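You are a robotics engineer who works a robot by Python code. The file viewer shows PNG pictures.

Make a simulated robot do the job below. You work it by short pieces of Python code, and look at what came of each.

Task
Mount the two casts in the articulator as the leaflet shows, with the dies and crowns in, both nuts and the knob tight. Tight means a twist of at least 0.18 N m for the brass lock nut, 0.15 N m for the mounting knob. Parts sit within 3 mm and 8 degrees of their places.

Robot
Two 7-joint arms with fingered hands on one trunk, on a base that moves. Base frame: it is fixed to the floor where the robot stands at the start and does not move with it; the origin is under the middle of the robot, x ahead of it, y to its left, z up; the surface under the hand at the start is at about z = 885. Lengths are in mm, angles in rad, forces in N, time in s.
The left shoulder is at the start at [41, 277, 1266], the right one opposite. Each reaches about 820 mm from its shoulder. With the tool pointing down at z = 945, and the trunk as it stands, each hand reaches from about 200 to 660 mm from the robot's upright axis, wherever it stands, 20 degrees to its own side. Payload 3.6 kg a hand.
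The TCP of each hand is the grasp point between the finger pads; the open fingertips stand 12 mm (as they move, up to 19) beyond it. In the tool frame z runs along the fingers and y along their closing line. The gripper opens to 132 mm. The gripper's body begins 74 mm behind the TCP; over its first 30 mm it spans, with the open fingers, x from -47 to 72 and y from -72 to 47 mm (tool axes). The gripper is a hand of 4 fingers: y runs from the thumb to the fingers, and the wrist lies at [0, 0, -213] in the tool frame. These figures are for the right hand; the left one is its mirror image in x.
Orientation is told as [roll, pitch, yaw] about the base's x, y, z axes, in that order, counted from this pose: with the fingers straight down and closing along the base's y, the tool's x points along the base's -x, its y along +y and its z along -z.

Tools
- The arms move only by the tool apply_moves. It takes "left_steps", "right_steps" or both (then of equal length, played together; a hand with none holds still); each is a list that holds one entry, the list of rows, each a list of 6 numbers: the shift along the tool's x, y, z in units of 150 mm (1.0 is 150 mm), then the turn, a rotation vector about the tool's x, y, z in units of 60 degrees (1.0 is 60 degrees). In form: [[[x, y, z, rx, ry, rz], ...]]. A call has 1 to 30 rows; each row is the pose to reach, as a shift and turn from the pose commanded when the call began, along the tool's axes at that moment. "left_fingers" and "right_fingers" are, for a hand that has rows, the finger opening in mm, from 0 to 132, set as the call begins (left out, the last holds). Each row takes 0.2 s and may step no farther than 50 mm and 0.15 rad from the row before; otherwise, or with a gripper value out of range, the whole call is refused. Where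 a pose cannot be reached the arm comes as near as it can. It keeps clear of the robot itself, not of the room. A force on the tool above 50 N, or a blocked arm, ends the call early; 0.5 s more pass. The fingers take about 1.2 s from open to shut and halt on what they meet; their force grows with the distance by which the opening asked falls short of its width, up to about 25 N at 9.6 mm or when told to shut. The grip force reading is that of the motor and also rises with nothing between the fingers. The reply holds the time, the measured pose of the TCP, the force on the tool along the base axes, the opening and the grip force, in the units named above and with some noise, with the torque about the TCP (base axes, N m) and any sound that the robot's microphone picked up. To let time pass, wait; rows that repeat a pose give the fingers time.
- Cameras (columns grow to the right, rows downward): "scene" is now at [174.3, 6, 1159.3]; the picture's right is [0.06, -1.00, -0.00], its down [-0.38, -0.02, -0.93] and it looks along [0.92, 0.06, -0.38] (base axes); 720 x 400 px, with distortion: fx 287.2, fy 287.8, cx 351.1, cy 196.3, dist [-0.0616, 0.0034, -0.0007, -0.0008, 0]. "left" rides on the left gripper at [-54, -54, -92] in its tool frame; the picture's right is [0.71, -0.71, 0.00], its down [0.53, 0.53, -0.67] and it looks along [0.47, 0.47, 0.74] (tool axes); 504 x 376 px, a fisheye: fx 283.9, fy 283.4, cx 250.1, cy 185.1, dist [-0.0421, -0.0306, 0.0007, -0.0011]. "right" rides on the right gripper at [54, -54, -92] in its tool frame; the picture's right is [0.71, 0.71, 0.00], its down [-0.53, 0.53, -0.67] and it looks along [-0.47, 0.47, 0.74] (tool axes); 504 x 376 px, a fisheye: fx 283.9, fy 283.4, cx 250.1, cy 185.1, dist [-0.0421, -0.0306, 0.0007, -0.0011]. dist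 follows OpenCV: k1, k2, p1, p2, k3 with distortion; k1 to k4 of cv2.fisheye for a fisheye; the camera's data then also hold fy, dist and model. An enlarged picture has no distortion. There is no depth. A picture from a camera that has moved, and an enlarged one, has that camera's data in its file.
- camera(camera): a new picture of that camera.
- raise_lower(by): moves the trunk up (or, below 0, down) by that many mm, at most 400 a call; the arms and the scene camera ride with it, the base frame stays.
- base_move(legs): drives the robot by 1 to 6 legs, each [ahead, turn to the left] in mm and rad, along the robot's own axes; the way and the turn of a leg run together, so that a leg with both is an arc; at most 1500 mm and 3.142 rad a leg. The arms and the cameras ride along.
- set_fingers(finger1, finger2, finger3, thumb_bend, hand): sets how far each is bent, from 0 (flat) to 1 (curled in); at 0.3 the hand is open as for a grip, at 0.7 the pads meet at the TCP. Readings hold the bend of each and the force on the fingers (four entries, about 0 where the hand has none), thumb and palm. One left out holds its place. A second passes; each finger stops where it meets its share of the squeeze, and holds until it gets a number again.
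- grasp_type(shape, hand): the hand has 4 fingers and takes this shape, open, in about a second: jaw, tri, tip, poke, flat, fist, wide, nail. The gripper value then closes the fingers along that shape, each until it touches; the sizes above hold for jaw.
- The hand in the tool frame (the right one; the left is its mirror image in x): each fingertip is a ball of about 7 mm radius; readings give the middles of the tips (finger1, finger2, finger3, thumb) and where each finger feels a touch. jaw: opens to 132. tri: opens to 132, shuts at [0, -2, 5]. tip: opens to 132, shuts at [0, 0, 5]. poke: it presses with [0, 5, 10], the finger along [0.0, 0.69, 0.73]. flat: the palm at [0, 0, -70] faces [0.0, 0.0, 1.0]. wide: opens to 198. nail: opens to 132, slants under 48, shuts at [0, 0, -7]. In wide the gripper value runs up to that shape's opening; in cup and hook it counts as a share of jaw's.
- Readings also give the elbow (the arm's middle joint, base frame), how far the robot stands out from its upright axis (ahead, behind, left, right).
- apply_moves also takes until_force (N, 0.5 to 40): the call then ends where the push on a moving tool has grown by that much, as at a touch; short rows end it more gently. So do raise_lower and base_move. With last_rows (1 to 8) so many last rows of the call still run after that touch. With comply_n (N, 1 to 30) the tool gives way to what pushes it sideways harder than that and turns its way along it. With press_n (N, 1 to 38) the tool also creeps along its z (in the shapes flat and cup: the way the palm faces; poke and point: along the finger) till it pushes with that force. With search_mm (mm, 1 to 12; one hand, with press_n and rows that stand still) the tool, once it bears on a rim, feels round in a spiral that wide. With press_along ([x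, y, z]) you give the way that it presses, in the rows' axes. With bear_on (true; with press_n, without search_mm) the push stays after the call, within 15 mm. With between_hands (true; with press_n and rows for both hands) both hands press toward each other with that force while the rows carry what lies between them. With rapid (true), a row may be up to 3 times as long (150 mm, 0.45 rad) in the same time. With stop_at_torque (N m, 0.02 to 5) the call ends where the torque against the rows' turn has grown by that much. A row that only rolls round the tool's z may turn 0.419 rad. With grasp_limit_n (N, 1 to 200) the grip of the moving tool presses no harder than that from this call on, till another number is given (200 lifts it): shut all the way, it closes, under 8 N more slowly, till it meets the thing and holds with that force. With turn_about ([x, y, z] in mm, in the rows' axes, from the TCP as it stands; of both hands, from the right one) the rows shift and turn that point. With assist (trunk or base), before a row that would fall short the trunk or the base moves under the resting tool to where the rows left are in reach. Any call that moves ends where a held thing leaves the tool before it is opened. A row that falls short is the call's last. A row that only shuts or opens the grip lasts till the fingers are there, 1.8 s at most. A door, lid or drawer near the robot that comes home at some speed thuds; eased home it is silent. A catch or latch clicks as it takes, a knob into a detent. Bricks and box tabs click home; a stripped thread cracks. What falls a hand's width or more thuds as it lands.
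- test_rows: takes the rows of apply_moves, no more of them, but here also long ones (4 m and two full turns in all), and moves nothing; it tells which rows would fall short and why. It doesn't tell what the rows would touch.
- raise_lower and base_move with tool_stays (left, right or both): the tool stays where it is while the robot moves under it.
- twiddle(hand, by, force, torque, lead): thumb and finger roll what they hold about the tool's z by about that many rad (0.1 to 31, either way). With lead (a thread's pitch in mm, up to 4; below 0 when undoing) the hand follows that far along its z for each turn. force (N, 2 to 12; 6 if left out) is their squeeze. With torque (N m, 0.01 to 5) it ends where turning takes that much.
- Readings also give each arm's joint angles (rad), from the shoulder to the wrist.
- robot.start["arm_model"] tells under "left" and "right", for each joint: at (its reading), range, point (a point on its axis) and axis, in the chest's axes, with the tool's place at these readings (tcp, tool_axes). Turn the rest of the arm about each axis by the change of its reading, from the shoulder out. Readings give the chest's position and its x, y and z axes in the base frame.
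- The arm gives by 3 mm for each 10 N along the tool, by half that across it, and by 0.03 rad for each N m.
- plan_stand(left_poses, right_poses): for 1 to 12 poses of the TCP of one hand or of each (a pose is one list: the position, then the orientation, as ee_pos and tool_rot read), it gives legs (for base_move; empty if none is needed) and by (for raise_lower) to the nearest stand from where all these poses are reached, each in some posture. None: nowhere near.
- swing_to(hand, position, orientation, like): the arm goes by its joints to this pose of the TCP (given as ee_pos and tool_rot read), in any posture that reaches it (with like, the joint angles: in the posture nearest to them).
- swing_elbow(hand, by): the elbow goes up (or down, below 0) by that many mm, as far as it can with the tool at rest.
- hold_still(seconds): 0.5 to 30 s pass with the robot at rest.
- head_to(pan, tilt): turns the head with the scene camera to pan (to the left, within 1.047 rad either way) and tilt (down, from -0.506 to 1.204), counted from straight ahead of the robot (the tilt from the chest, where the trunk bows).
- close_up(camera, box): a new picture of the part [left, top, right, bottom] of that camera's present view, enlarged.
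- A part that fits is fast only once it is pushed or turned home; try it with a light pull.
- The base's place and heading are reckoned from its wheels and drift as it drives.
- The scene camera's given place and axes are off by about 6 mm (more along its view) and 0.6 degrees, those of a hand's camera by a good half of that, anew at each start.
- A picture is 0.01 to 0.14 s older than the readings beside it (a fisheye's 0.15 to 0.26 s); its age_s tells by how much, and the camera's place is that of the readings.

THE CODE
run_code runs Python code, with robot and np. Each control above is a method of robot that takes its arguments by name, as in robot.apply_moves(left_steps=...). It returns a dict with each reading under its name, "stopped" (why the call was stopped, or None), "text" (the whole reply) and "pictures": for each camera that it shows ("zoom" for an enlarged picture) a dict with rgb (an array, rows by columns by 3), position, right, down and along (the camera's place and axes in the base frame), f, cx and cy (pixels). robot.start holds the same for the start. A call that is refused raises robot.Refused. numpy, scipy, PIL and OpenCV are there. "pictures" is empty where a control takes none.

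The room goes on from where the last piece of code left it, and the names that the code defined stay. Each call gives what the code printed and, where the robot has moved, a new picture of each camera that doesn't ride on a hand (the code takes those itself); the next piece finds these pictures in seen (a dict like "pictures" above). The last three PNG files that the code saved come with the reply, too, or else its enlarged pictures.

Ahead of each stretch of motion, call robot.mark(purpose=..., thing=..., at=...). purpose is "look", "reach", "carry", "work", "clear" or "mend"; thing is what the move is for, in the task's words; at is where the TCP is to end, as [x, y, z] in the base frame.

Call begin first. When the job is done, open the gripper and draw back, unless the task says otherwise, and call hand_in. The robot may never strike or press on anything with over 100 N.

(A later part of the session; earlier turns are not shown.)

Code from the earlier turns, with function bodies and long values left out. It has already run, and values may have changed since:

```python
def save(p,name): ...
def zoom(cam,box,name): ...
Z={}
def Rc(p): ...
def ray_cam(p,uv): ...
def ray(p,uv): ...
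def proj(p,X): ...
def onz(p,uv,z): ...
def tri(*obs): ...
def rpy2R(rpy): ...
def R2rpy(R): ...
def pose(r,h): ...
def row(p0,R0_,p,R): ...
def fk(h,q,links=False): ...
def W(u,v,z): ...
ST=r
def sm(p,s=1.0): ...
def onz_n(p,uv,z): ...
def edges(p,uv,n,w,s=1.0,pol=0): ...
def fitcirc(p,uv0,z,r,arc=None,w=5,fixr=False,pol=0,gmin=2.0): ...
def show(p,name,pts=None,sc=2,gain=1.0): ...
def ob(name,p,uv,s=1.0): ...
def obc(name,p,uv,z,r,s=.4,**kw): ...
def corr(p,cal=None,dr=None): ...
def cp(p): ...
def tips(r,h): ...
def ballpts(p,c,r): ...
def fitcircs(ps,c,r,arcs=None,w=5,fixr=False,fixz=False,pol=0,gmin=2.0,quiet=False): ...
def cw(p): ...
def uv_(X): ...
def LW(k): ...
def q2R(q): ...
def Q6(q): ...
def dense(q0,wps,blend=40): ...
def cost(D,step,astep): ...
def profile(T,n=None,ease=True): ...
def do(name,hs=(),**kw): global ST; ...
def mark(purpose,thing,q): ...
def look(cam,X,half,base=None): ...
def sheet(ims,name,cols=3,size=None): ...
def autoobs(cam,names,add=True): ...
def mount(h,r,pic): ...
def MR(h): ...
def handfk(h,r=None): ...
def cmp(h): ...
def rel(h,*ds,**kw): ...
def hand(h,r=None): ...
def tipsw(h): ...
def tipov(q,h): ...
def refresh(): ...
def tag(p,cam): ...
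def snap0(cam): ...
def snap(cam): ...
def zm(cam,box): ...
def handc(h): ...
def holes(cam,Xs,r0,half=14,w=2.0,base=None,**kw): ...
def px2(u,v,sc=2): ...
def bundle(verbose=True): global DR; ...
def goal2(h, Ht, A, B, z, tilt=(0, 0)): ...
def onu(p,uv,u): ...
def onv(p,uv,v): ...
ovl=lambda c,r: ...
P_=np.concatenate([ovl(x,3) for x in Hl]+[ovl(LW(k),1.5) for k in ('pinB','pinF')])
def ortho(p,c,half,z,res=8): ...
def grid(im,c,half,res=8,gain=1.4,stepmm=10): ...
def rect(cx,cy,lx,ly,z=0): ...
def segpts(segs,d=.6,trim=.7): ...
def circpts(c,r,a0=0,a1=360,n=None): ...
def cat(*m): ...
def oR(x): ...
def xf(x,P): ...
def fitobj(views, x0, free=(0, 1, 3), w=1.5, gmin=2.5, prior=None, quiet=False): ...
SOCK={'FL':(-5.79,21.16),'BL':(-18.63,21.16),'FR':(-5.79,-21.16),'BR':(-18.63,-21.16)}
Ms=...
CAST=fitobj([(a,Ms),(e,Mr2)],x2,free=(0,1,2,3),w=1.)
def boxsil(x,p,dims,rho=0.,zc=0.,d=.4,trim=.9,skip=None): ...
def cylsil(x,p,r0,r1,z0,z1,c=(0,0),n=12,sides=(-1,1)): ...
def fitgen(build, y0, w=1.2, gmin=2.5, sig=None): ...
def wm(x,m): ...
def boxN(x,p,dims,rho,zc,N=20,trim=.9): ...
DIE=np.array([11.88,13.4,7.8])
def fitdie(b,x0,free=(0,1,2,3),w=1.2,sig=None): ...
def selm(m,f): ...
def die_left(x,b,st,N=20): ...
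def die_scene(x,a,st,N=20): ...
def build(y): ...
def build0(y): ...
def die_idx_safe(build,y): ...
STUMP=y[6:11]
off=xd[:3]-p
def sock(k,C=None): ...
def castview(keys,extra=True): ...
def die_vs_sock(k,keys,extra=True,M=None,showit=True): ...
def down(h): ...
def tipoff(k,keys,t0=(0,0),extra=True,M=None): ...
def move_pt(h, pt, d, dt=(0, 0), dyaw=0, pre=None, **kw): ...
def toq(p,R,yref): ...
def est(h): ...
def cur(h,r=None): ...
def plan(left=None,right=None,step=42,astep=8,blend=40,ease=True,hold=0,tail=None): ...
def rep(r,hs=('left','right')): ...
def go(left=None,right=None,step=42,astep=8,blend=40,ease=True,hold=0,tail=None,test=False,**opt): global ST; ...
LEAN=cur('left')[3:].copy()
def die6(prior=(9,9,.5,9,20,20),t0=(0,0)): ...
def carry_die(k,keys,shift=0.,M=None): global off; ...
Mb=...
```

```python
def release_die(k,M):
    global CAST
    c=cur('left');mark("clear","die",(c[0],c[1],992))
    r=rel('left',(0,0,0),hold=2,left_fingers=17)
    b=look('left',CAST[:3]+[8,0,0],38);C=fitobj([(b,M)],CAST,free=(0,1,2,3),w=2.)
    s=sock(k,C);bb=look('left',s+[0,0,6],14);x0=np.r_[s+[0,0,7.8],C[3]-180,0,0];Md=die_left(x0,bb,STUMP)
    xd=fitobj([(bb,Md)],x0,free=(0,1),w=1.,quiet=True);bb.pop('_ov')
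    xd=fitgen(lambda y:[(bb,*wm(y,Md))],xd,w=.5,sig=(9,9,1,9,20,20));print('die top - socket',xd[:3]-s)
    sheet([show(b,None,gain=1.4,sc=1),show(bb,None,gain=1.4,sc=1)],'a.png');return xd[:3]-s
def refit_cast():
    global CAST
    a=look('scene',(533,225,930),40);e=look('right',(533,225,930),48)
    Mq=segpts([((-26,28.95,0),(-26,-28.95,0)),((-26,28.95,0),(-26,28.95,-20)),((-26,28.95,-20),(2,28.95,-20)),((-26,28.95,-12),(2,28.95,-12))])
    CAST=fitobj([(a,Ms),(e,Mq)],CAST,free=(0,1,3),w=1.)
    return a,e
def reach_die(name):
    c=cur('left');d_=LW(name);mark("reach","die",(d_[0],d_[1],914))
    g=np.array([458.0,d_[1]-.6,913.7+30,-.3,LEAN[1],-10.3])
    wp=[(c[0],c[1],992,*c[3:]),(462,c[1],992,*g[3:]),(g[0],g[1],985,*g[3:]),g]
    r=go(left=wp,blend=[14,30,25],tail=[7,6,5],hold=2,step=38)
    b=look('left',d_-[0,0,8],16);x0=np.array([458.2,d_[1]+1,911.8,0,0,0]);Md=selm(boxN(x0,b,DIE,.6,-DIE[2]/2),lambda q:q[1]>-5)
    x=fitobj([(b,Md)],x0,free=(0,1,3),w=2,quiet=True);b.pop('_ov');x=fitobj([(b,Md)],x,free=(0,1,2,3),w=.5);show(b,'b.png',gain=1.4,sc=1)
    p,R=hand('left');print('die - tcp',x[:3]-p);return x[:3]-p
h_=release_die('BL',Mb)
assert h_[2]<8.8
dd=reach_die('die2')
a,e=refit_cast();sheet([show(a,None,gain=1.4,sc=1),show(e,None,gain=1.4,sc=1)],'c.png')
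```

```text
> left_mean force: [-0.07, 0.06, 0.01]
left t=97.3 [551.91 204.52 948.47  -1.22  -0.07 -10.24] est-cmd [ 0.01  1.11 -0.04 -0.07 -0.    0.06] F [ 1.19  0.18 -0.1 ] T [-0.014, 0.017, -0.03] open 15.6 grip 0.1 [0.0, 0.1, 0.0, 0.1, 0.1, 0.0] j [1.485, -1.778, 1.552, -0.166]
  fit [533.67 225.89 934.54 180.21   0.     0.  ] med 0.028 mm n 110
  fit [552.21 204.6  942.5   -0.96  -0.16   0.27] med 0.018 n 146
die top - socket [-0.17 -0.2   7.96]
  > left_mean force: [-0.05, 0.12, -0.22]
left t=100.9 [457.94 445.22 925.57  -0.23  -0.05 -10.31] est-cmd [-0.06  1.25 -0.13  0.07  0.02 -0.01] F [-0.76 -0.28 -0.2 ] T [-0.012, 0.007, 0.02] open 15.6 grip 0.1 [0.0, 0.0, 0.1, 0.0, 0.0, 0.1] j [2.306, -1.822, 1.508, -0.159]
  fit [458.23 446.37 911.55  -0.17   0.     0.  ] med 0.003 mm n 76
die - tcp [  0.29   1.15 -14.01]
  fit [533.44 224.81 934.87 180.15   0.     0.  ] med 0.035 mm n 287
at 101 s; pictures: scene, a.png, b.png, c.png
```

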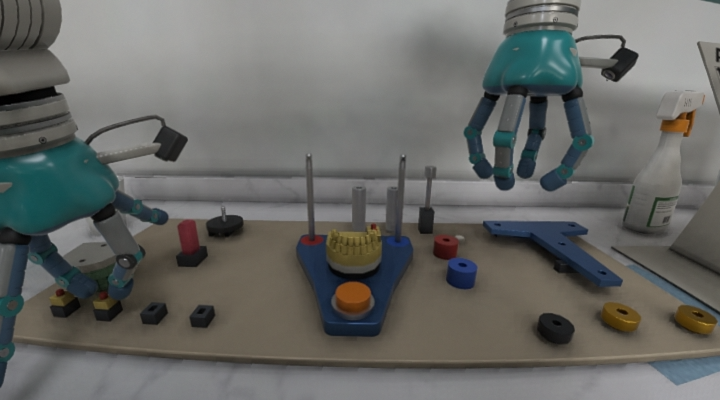

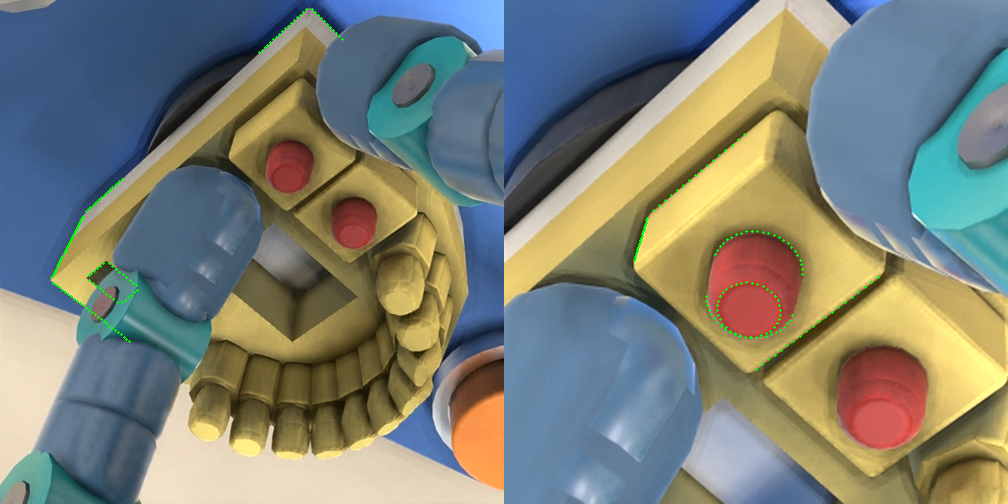

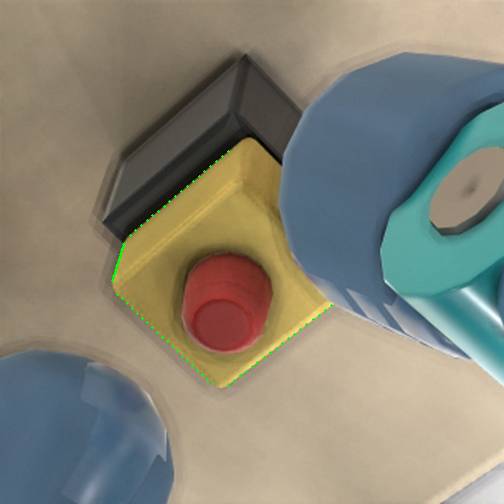

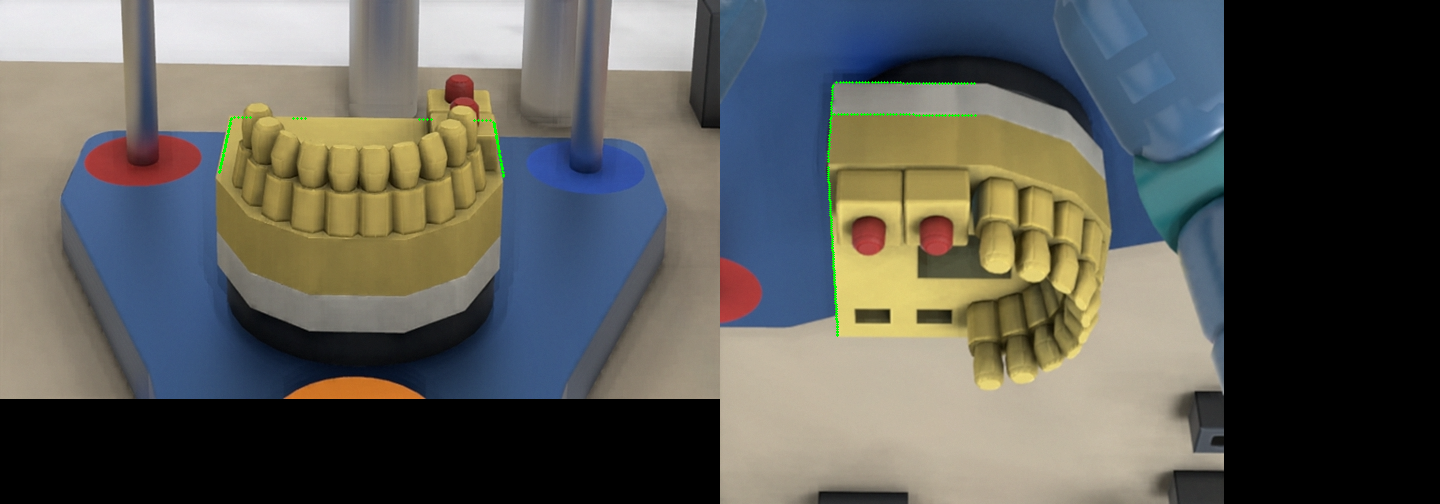

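```python
r=rel('left',(0,.8,-4),(0,.8,-12),step=4.5,blend=1)
r=rel('left',(0,0,0),hold=2,left_fingers=0,grasp_limit_n=6)
Mc=segpts(rect(*SOCK['BR'],7.3,5.3)+[((-26,28.95,-20),(-8,28.95,-20)),((-26,28.95,-20),(-26,17,-20)),((-26,-28.95,-20),(-26,-17,-20)),((-26,-28.95,0),(-16,-28.95,0)),((-26,-28.95,0),(-26,-28.95,-20))])
d,xd,tip=carry_die('FR',None,M=Mc)
a=look('scene',(540,222,948),36);show(a,'b.png',gain=1.4);
```

```text
left t=102.0 [456.53 446.04 915.46  -0.18  -0.03 -10.31] est-cmd [-1.47  1.28  1.76  0.12  0.03 -0.01] F [-0.39 -0.09  0.7 ] T [0.031, -0.003, -0.01] open 15.6 grip 0.0 [0.1, 0.1, 0.0, 0.0, 0.0, 0.0] j [2.307, -1.855, 1.496, -0.155]
  > left_mean force: [0.24, -0.03, 0.25]
  > left_touch: [-, [-0.2, 6.2, 5.2], -, [-0.7, -7.4, 5.0]]
left t=103.5 [456.55 446.14 915.54  -0.21  -0.03 -10.32] est-cmd [-1.45  1.37  1.84  0.09  0.03 -0.02] F [-0.29  0.34  0.  ] T [0.022, -0.005, 0.0] open 10.7 grip 5.7 [0.0, 5.1, 0.1, 0.0, 5.1, 0.0] j [2.307, -1.855, 1.496, -0.157]
  fit [458.62 445.31 913.45   0.11  -0.17   0.22] med 0.027 n 144
  > left_mean force: [0.13, -0.12, -0.5]
  > left_touch: [-, [0.6, 6.5, 5.7], -, [-0.3, -7.8, 4.9]]
left t=107.3 [538.03 248.09 956.89  -0.21  -0.05 -10.33] est-cmd [ 0.86  1.22  0.32  0.05  0.01 -0.03] F [ 0.14 -0.17  0.1 ] T [0.022, -0.005, 0.01] open 10.7 grip 5.7 [0.1, 5.1, 0.0, 0.0, 4.9, 0.0] j [1.677, -1.765, 1.576, -0.11]
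  fit [540.01 247.64 954.25   0.04  -0.32   0.12] med 0.026 n 146
socket - tip [-0.5  -1.04 -1.49] tilt [-0.32  0.12] dyaw 0.14 true hand [537.73 247.58 957.  ] cast yaw 180.19
at 107 s; pictures: scene, a.png, b.png
```

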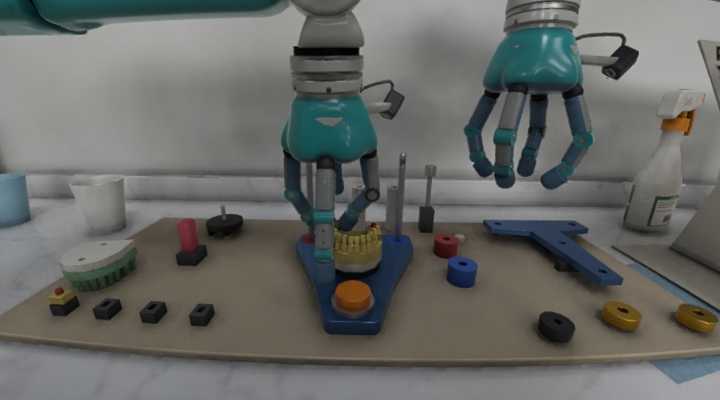

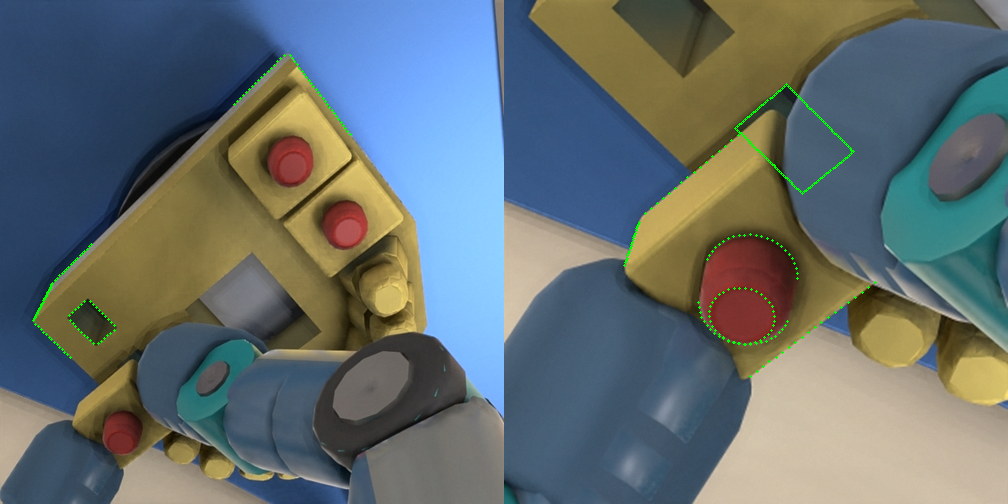

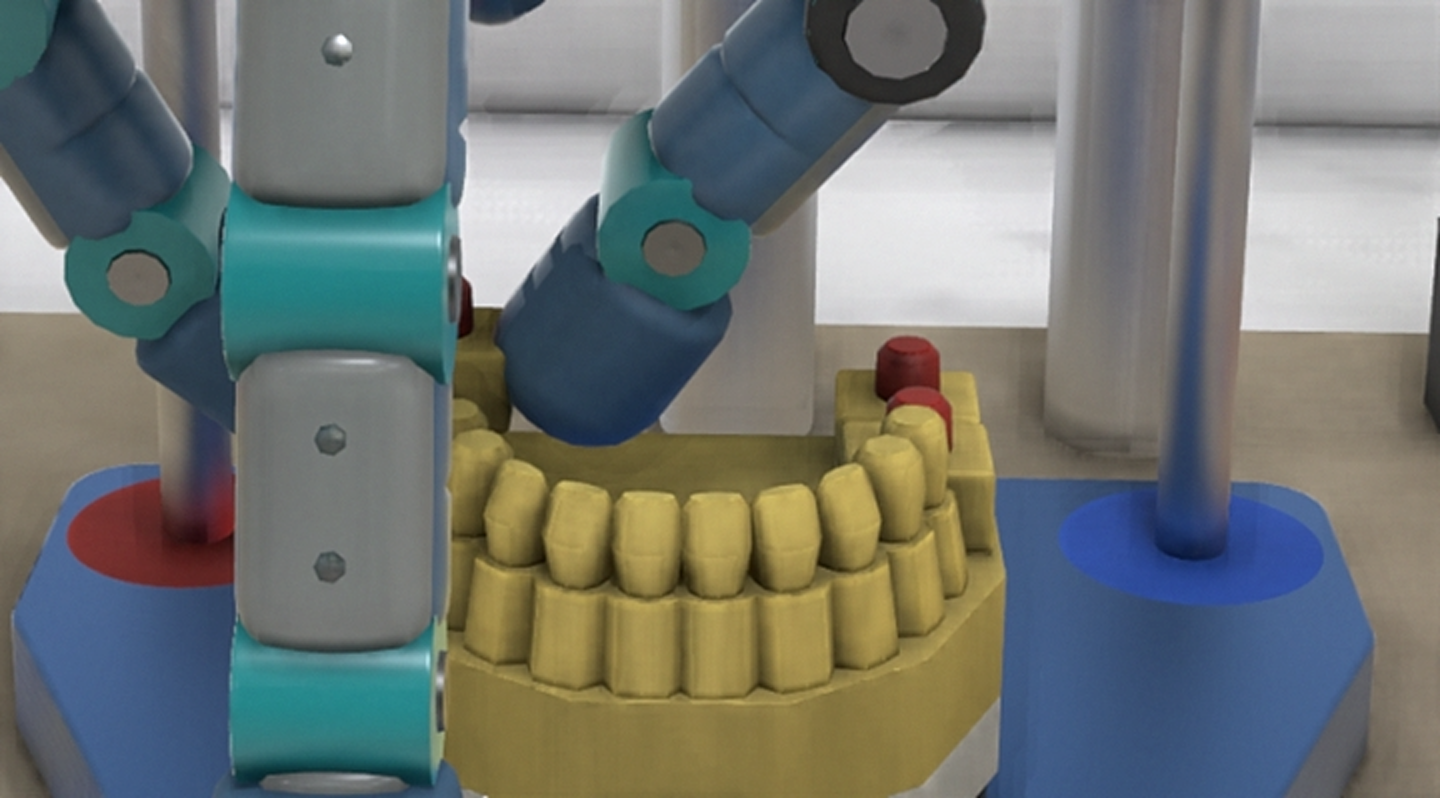

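```python
mark("work","die",(537,246,950))
r=rel('left',(-.3,-.7,-.8),(-.3,-.7,-6.6),step=1.3,until_force=2.5,blend=.3)
d,xd,tip=tipoff('FR',None,M=Mc)
```

```text
> left_touch: [-, [0.3, 6.6, 4.1], -, [-0.1, -7.1, 4.9]]
left t=108.9 [537.28 246.95 949.89  -0.2   -0.01 -10.3 ] est-cmd [ 0.4   0.79 -0.08  0.06  0.06 -0.  ] F [ 0.26 -0.66 -0.3 ] T [0.005, -0.019, -0.01] open 10.7 grip 6.1 [0.2, 5.1, 0.0, 0.1, 5.1, 0.0] j [1.674, -1.775, 1.569, -0.106]
  fit [539.35 246.34 947.48   0.07  -0.14   0.38] med 0.023 n 146
socket - tip [-0.35  0.18  4.28] tilt [-0.14  0.38] dyaw -0.03 true hand [537.61 246.45 951.  ] cast yaw 180.04
at 109 s; pictures: scene, a.png
```

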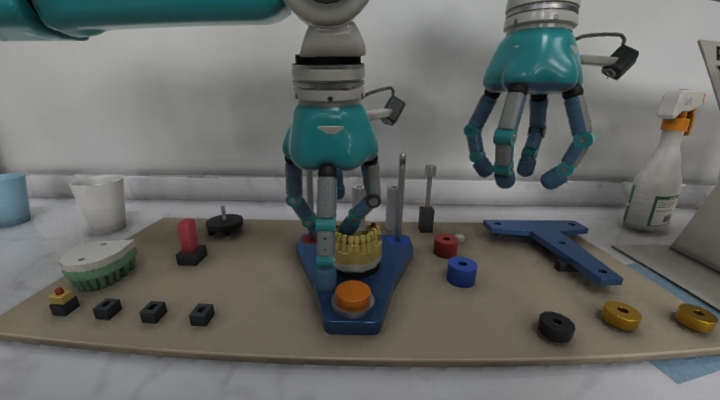

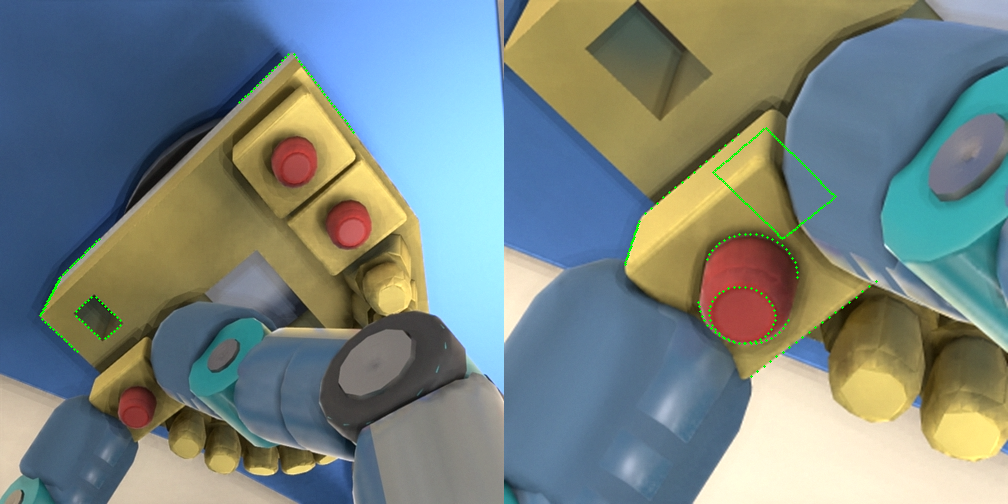

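```python
h_=release_die('FR',Mc)
assert h_[2]<8.8
dd=reach_die('die1')
a,e=refit_cast()
print(ST['left_fingertips'],ST['left_bend'])
a=look('scene',(500,490,925),60);show(a,'c.png',gain=1.4,sc=1);
```

```text
> left_mean force: [0.16, -0.16, 0.05]
left t=110.4 [537.22 246.91 950.    -0.2   -0.01 -10.3 ] est-cmd [ 0.35  0.74  0.03  0.06  0.05 -0.  ] F [ 0.14 -0.17 -0.5 ] T [0.01, 0.002, -0.01] open 17.0 grip 0.0 [0.1, 0.0, 0.0, 0.0, 0.1, 0.0] j [1.674, -1.775, 1.569, -0.106]
  fit [533.09 225.46 934.23 180.01   0.     0.  ] med 0.020 mm n 136
  fit [539.18 246.64 942.51   1.29  -0.47   0.27] med 0.030 n 146
die top - socket [0.31 0.02 8.28]
  > left_mean force: [0.19, 0.18, 0.21]
left t=114.0 [457.49 488.62 926.34  -0.2   -0.01 -10.34] est-cmd [-0.51 -0.18  0.64  0.1   0.05 -0.04] F [-0.68  0.25 -0.3 ] T [0.014, -0.017, 0.01] open 17.0 grip 0.1 [0.0, 0.0, 0.0, 0.0, 0.0, 0.1] j [2.323, -1.798, 1.457, -0.288]
  fit [458.18 490.87 911.8   -0.01   0.     0.  ] med 0.005 mm n 76
die - tcp [  0.69   2.25 -14.54]
  fit [533.3  224.69 934.87 180.05   0.     0.  ] med 0.032 mm n 298
[[-96.6, 0.7, -10.3], [-0.2, 14.4, 4.4], [97.4, -0.1, -10.2], [0.6, -15.4, 5.4]] [0.06, 0.65, 0.05, 0.64]
at 114 s; pictures: scene, a.png, b.png, c.png
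```

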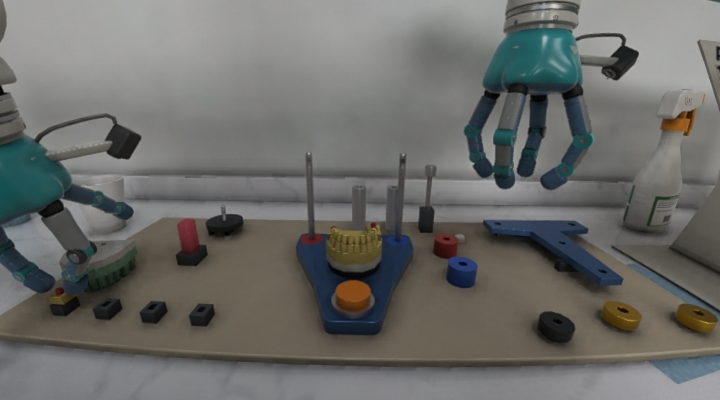

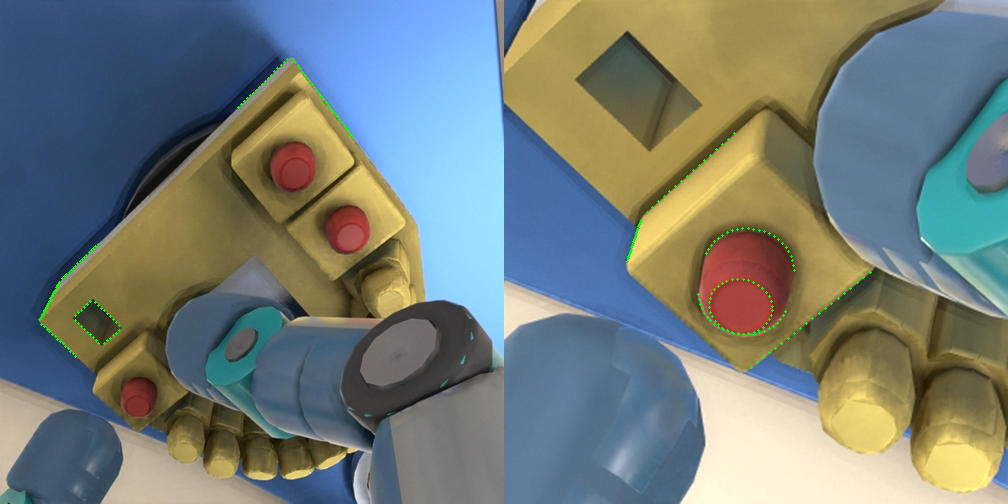

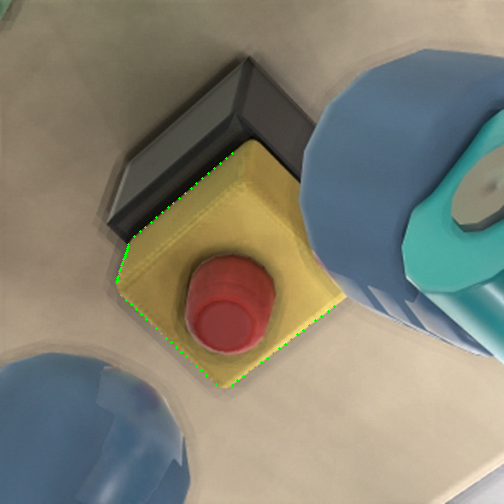

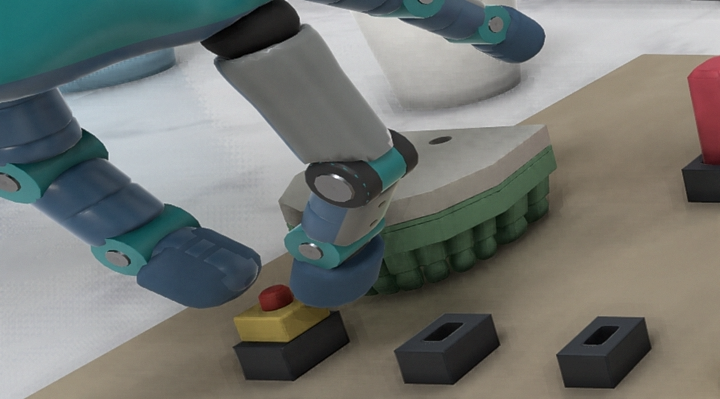

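```python
r=rel('left',(.3,1.9,-3),(.3,1.9,-12.3),step=4,blend=1)
r=do('set_fingers',('left',),finger2=0.7,thumb_bend=0.7,hand='left')
print(r['left_fingertips'],r['left_bend'])
xd,bb=die6();p,R=hand('left');print('off',xd[:3]-p);show(bb,'b.png',gain=1.4,sc=1);
```

```text
left t=115.3 [457.35 491.45 913.46  -0.2   -0.05 -10.32] est-cmd [-0.95  0.75  0.06  0.1   0.01 -0.02] F [0.34 0.29 0.6 ] T [0.017, 0.014, -0.01] open 17.0 grip 0.1 [0.0, 0.0, 0.0, 0.0, 0.0, 0.0] j [2.32, -1.833, 1.422, -0.29]
  > left_mean force: [-0.35, -0.72, 0.55]
  > left_touch: [-, [0.5, 6.9, 7.7], -, [-0.9, -6.7, 6.9]]
left t=116.6 [457.58 490.58 914.95  -0.23  -0.08 -10.41] est-cmd [-0.72 -0.13  1.55  0.07 -0.02 -0.11] F [ 0.05 -1.94  2.  ] T [-0.046, -0.021, 0.01] open 83.0 grip 2.0 [0.0, 1.1, 0.0, 0.0, 3.1, 0.2] j [2.321, -1.831, 1.424, -0.29]
[[-96.6, 0.7, -10.3], [-0.2, 13.0, 7.5], [97.4, -0.1, -10.2], [0.2, -11.1, 6.3]] [0.06, 0.66, 0.05, 0.69]
  fit [459.18 490.45 912.64   0.1   -0.49   0.13] med 0.028 n 146
off [ 1.6  -0.13 -2.31]
at 117 s; pictures: scene, b.png
```

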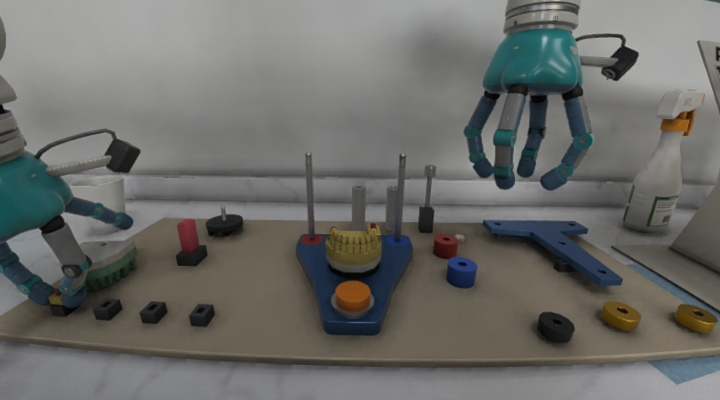

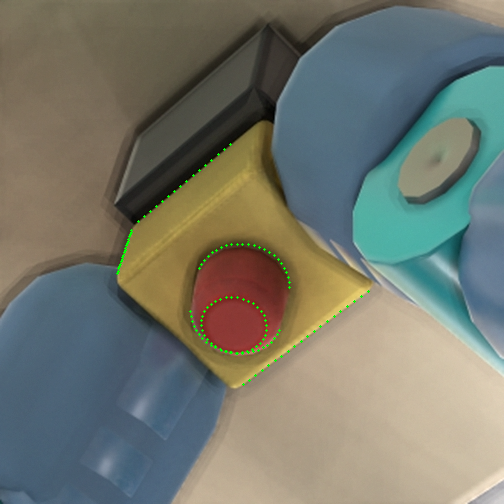

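```python
r=do('set_fingers',('left',),finger2=0.76,thumb_bend=0.76,hand='left')
print(r['left_fingertips'],r['left_bend'])
xd,bb=die6();p,R=hand('left');print('off',xd[:3]-p);show(bb,'b.png',gain=1.4,sc=1);
```

```text
> left_mean force: [-0.87, -2.71, 1.43]
  > left_touch: [-, [0.6, 8.7, 7.0], -, [-0.1, -6.6, 6.9]]
left t=117.5 [457.66 490.13 915.05  -0.19  -0.13 -10.42] est-cmd [-0.64 -0.58  1.65  0.11 -0.06 -0.12] F [-0.05 -3.71  1.9 ] T [-0.029, -0.007, 0.02] open 82.7 grip 4.4 [0.0, 2.9, 0.1, 0.0, 6.0, 0.1] j [2.321, -1.831, 1.422, -0.288]
[[-96.6, 0.7, -10.3], [-0.2, 13.0, 7.5], [97.4, -0.1, -10.2], [-0.7, -9.7, 7.0]] [0.06, 0.65, 0.05, 0.7]
  fit [459.26 490.89 912.9   -0.11  -2.76   0.21] med 0.024 n 143
off [ 1.59  0.77 -2.16]
at 118 s; pictures: scene, b.png
```

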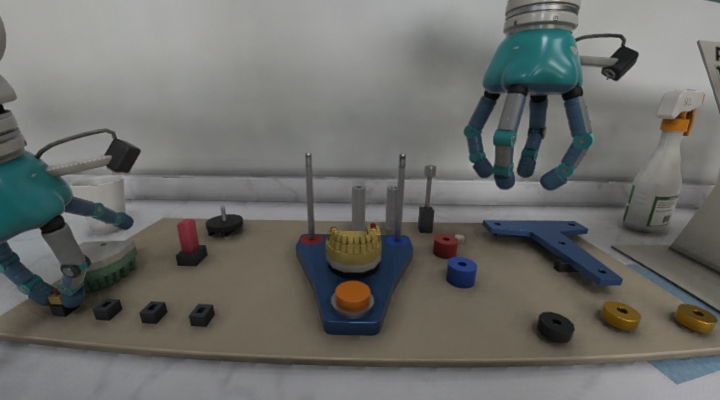

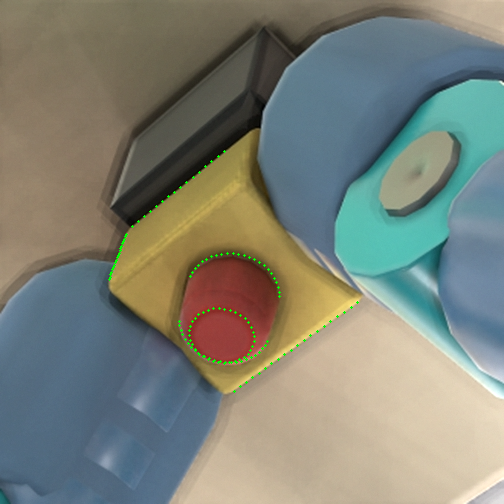

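```python
mark("carry","die",(552,246,950))
r=rel('left',(0,0,24),step=8,hold=1)
print(r['left_fingertips'],r['left_bend'])
xd,bb=die6();p,R=hand('left');print('off',xd[:3]-p);show(bb,'b.png',gain=1.4,sc=1);
```

```text
> left_touch: [-, [-0.1, 10.1, 7.5], -, [-0.1, -3.9, 6.8]]
left t=118.8 [458.64 491.73 937.51  -0.18   0.02 -10.4 ] est-cmd [ 0.34  1.02  0.11  0.12  0.08 -0.1 ] F [0.04 1.14 0.4 ] T [0.021, -0.046, -0.02] open 82.6 grip 3.9 [0.0, 4.0, 0.0, 0.0, 4.0, 0.0] j [2.325, -1.761, 1.454, -0.3]
[[-96.6, 0.7, -10.3], [0.5, 13.8, 7.9], [97.4, -0.1, -10.2], [-0.4, -9.0, 6.2]] [0.06, 0.64, 0.05, 0.7]
  fit [460.56 491.7  935.3   -5.97   7.4    2.21] med 0.056 n 95
off [ 1.92 -0.02 -2.21]
at 119 s; pictures: scene, b.png
```

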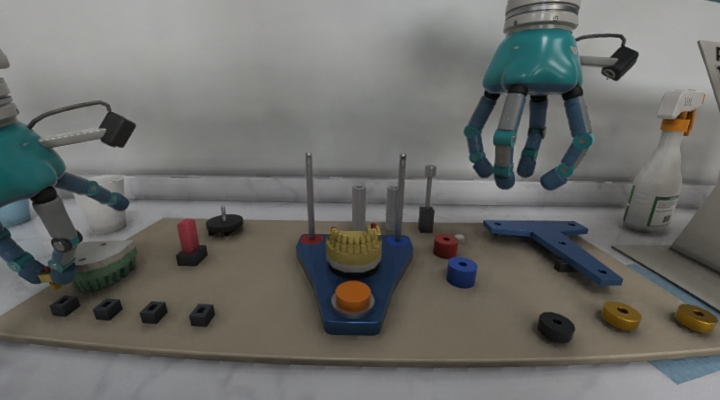

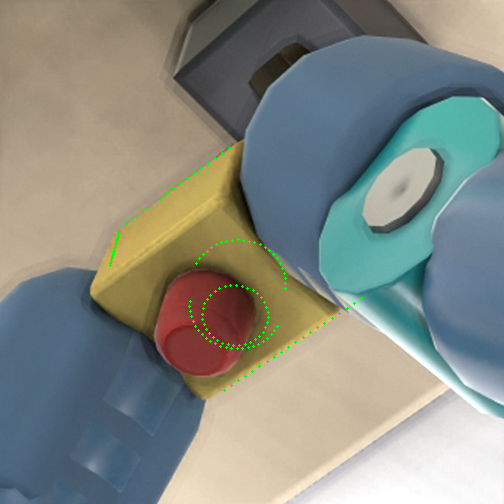

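```python
off=np.array([1.8,2.6,-2.2])
xd,bb=die6(t0=(-5,0));p,R=hand('left');print('off',xd[:3]-p);show(bb,'b.png',gain=1.4,sc=2)
a=look('scene',p-[0,0,10],22);show(a,'a.png',xf(xd,segpts(rect(0,0,4.4,2.4,-18)+rect(0,0,11.9,13.4,0)+rect(0,0,11.9,13.4,-7.8),trim=0)[0]),gain=1.4);
```

```text
fit [460.19 494.89 934.36  -0.83  -7.26   0.31] med 0.027 n 146
off [ 1.55  3.16 -3.15]
at 119 s; pictures: b.png, a.png
```

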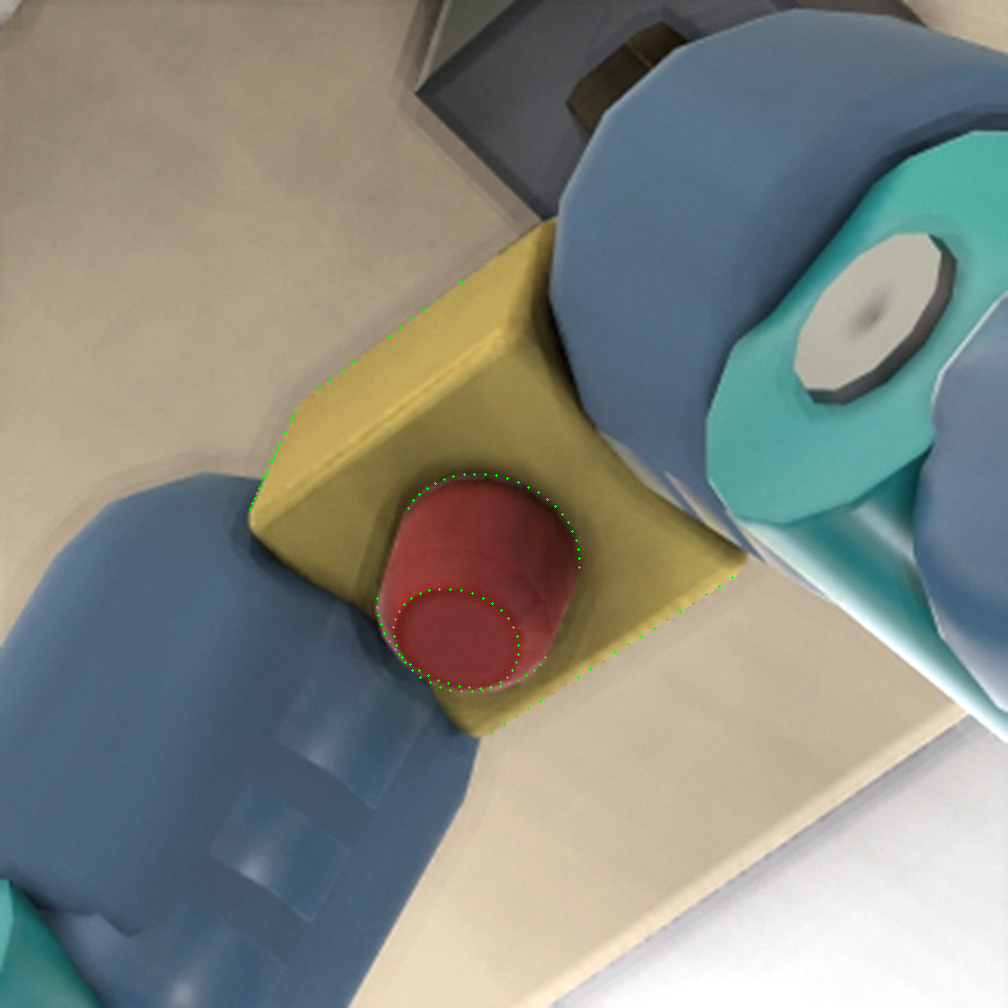

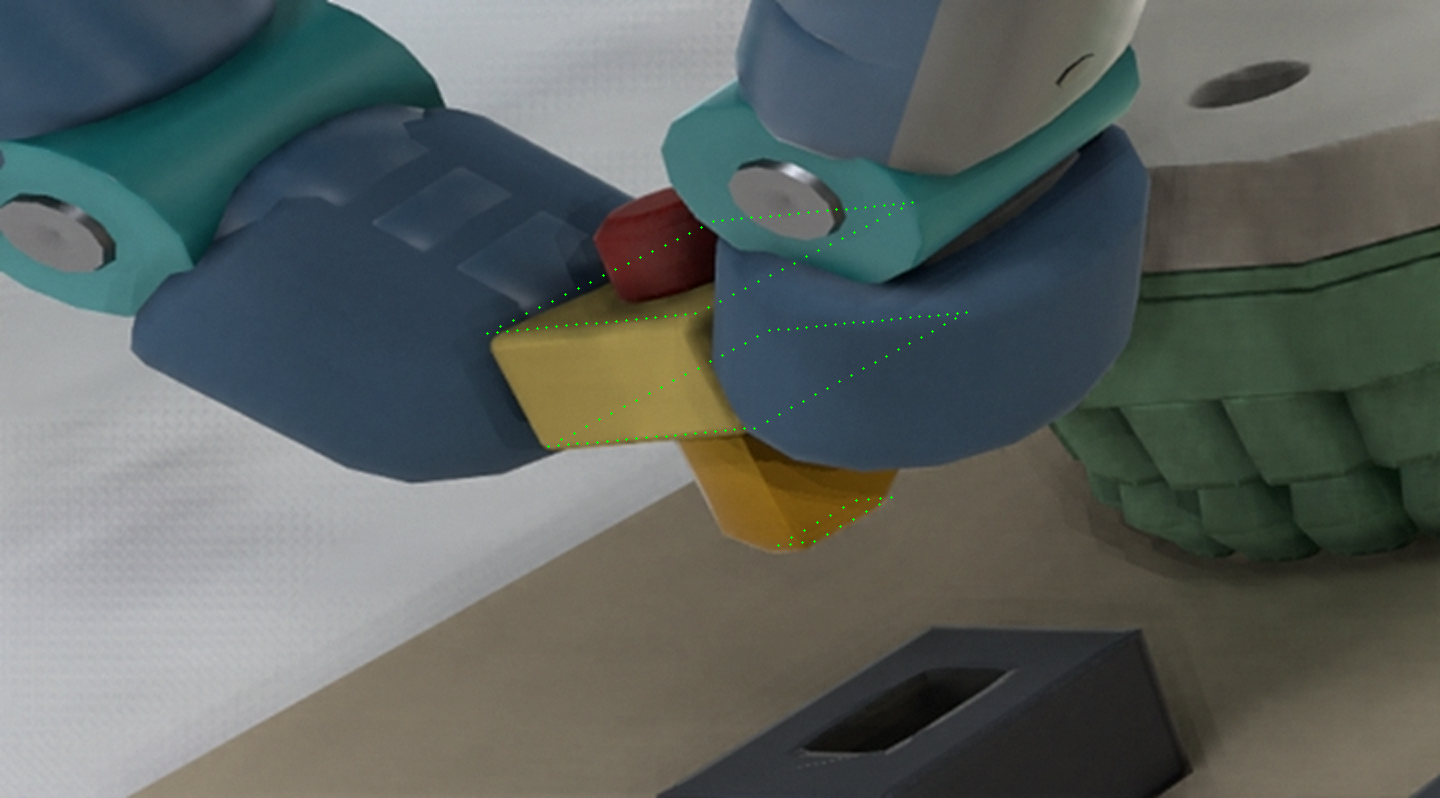

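```python
def handfor(h,xo,xg):
    # commanded hand pose that takes the held object from seen pose xo to pose xg
    p,R=hand(h);Rg=oR(Q6(xg))@oR(Q6(xo)).T
    return toq(np.array(xg[:3])+Rg@(p-xo[:3]),Rg@R,cur(h)[3]+((xg[3]-xo[3]+180)%360-180))
s=sock('BR')+[.2,0,0]
g=handfor('left',xd,np.r_[s+[0,0,18+1.6+16],CAST[3]-180,0,0]);g[:3]-=[.3,.2,.6];print(g)
c=cur('left')
wp=[(c[0],c[1]-10,995,*c[3:]),(465,g[1],997,*g[3:]),(g[0],g[1],997,*g[3:]),g]
p,R=hand('left');offl=R.T@(xd[:3]-p)
r=go(left=wp,blend=[22,30,12],step=34,tail=[6,5,3,2],hold=2)
p,R=hand('left');off=R@offl
Md_=segpts([((-26,28.95,-20),(-4,28.95,-20)),((-26,28.95,-20),(-26,17,-20)),((-26,28.95,0),(-26,28.95,-20)),((-26,-28.95,-20),(-26,-17,-20)),((-9.3,-4,0),(-9.3,7.4,0)),((-9.3,7.4,0),(9.3,7.4,0)),((9.3,7.4,0),(9.3,0,0))])
d,xd,tip=tipoff('BR',None,M=Md_)
```

```text
[550.3  242.11 972.59   0.03   7.37 -10.63]
  > left_mean force: [0.11, -0.22, -0.11]
  > left_touch: [-, [-0.1, 9.4, 7.2], -, [0.5, -4.5, 7.5]]
left t=122.7 [549.32 243.16 955.98   0.25   7.43 -10.45] est-cmd [-0.97  1.05 -0.61  0.22  0.06  0.18] F [-0.04  0.61  0.1 ] T [0.046, -0.02, -0.04] open 82.6 grip 3.7 [0.0, 3.8, 0.0, 0.1, 3.8, 0.0] j [1.536, -1.726, 1.625, -0.131]
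  fit [550.94 246.75 953.28   0.28   0.02   0.24] med 0.019 n 145
socket - tip [ 1.05  0.41 -1.37] tilt [0.02 0.24] dyaw -0.13 true hand [549.29 241.89 956.94] cast yaw 180.15
at 123 s; pictures: scene, a.png
```

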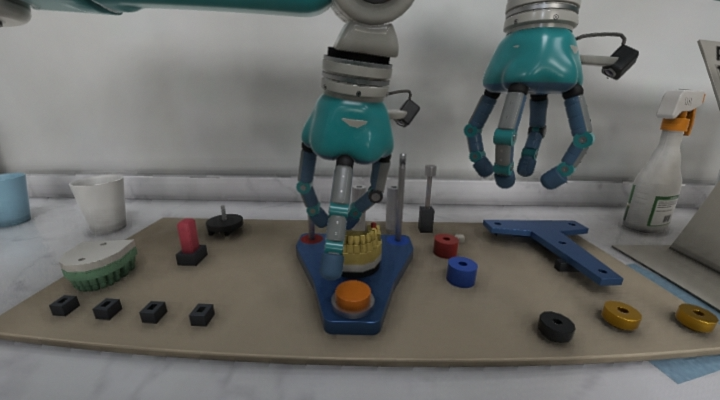

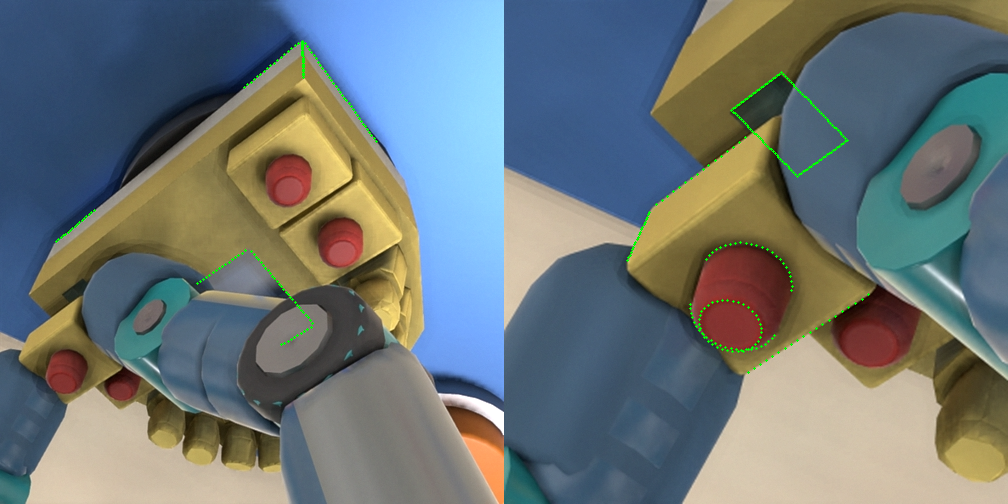

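```python
mark("work","die",(551,242,951))
r=rel('left',(.9,.3,-.7),(.9,.3,-5.6),step=1.2,until_force=2.,blend=.3)
d,xd,tip=tipoff('BR',None,M=Md_)
```

```text
> left_touch: [-, [0.0, 10.0, 6.2], -, [-0.3, -4.2, 6.8]]
left t=124.3 [550.92 242.78 951.22   0.27   7.35 -10.44] est-cmd [-0.27  0.36  0.22  0.24 -0.02  0.19] F [0.81 0.5  0.3 ] T [0.013, 0.034, -0.01] open 82.6 grip 4.0 [0.0, 3.9, 0.0, 0.1, 3.9, 0.0] j [1.527, -1.733, 1.616, -0.136]
  fit [552.7  246.32 948.55   0.49  -0.19   4.13] med 0.018 n 146
socket - tip [-0.2   0.18  3.07] tilt [-0.19  4.13] dyaw -0.69 true hand [551.73 242.12 952.42] cast yaw 179.80
at 124 s; pictures: scene, a.png
```

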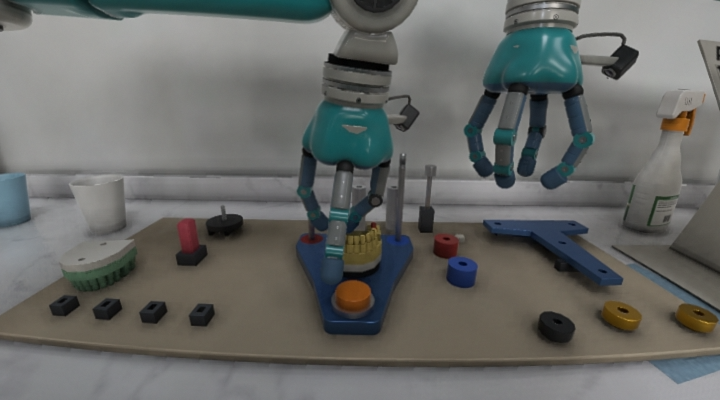

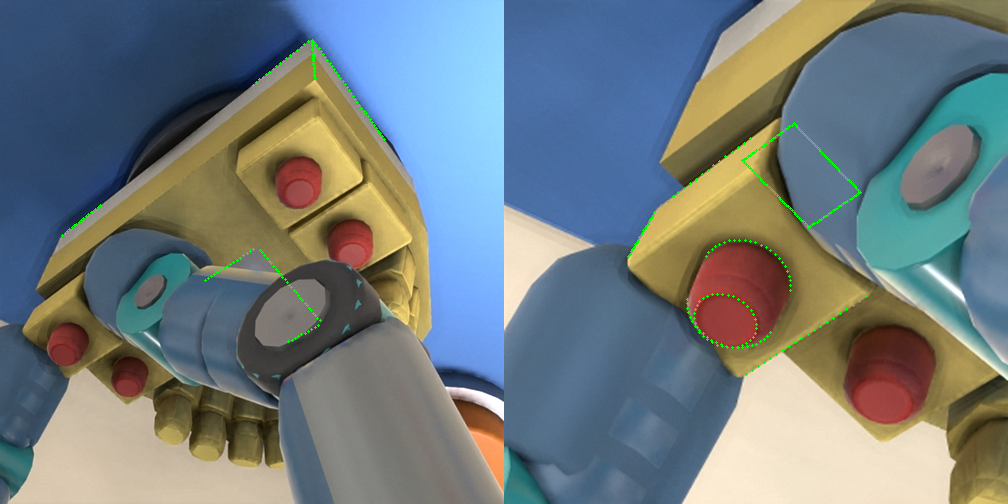

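```python
r=rel('left',(-.7,0,-1.6),step=1.)
h_=release_die('BR',Md_)
print(ST['left_fingertips'],ST['left_shape'])
```

```text
> left_touch: [-, [0.3, 9.7, 6.9], -, [0.1, -3.3, 7.2]]
left t=124.8 [550.93 243.01 950.91   0.27   7.38 -10.45] est-cmd [0.44 0.6  1.52 0.24 0.02 0.18] F [-0.77  0.23 -0.2 ] T [-0.031, 0.003, 0.01] open 82.6 grip 4.0 [0.0, 3.9, 0.0, 0.0, 3.9, 0.1] j [1.527, -1.733, 1.616, -0.136]
  > left_mean force: [0.17, 0.13, 0.14]
left t=125.9 [549.84 242.94 950.17   0.25   7.39 -10.45] est-cmd [-0.66  0.53  0.78  0.22  0.02  0.18] F [-0.14  0.17  0.4 ] T [-0.012, 0.007, 0.01] open 18.5 grip 0.0 [0.0, 0.0, 0.0, 0.0, 0.0, 0.1] j [1.531, -1.733, 1.616, -0.133]
  fit [532.27 226.19 929.21 179.64   0.     0.  ] med 0.042 mm n 111
  fit [554.11 240.68 946.56  -1.54   8.9    8.14] med 0.043 n 93
die top - socket [ 3.08 -6.54 17.35]
[[-96.6, 0.7, -10.3], [0.6, 17.9, 5.9], [97.4, -0.1, -10.2], [-0.4, -17.2, 5.1]] tip
at 126 s; pictures: scene, a.png
```

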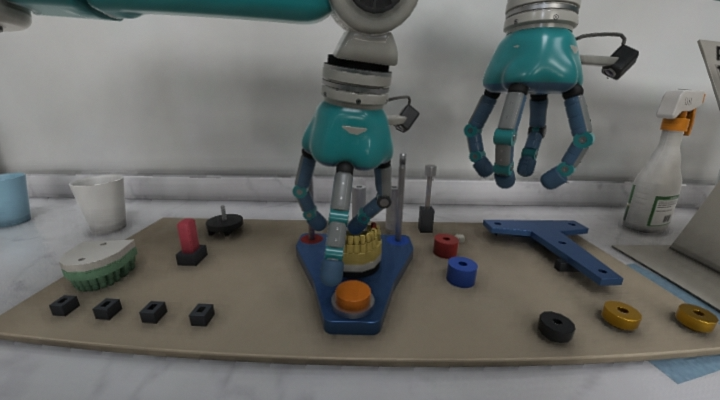

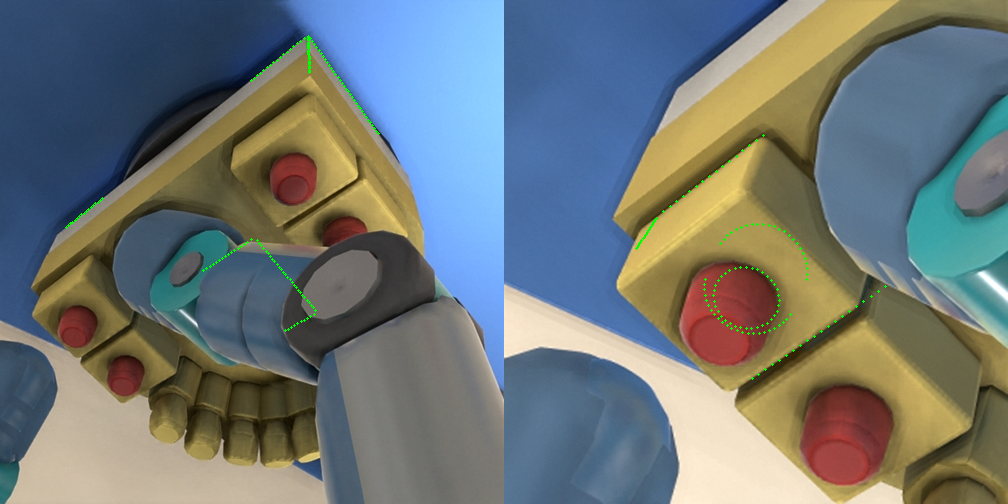

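```python
c=cur('left');mark("clear","dies",(556,422,990))
wp=[(c[0],c[1],995,*c[3:]),(468,c[1],997,0,0,-10.3),(468,360,997,0,0,-10.3),(555,422,990,0,0,-10.3)]
r=go(left=wp,blend=[14,25,35],step=38,hold=1,left_fingers=28)
a,e=refit_cast()
ims=[]
for k in SOCK:
    s=sock(k)
    P_=np.r_[circpts(s+[0,0,7.8+5.15],2.1)[0]] if k=='FL' else np.r_[P_,circpts(s+[0,0,7.8+5.15],2.1)[0]]
e=look('right',(545,225,940),32);a=look('scene',(545,225,940),32)
sheet([show(a,None,P_,gain=1.4,sc=1),show(e,None,P_,gain=1.4,sc=1)],'a.png')
C1=look('right',(607,80,898),22);show(C1,'b.png',gain=1.3,sc=1)
show(cw(Z['r1']),'c.png',gain=1.3);
```

```text
left t=128.6 [554.38 420.97 990.09  -0.08   0.13  -9.92] est-cmd [-0.62 -1.03  0.09 -0.08  0.13  0.38] F [-0.83 -0.4   0.5 ] T [0.012, -0.007, 0.0] open 27.6 grip 0.1 [0.0, 0.0, 0.0, 0.0, 0.0, 0.1] j [1.897, -1.644, 1.546, -0.382]
  fit [533.58 225.3  934.87 179.73   0.     0.  ] med 0.036 mm n 293
at 129 s; pictures: scene, a.png, b.png, c.png
```

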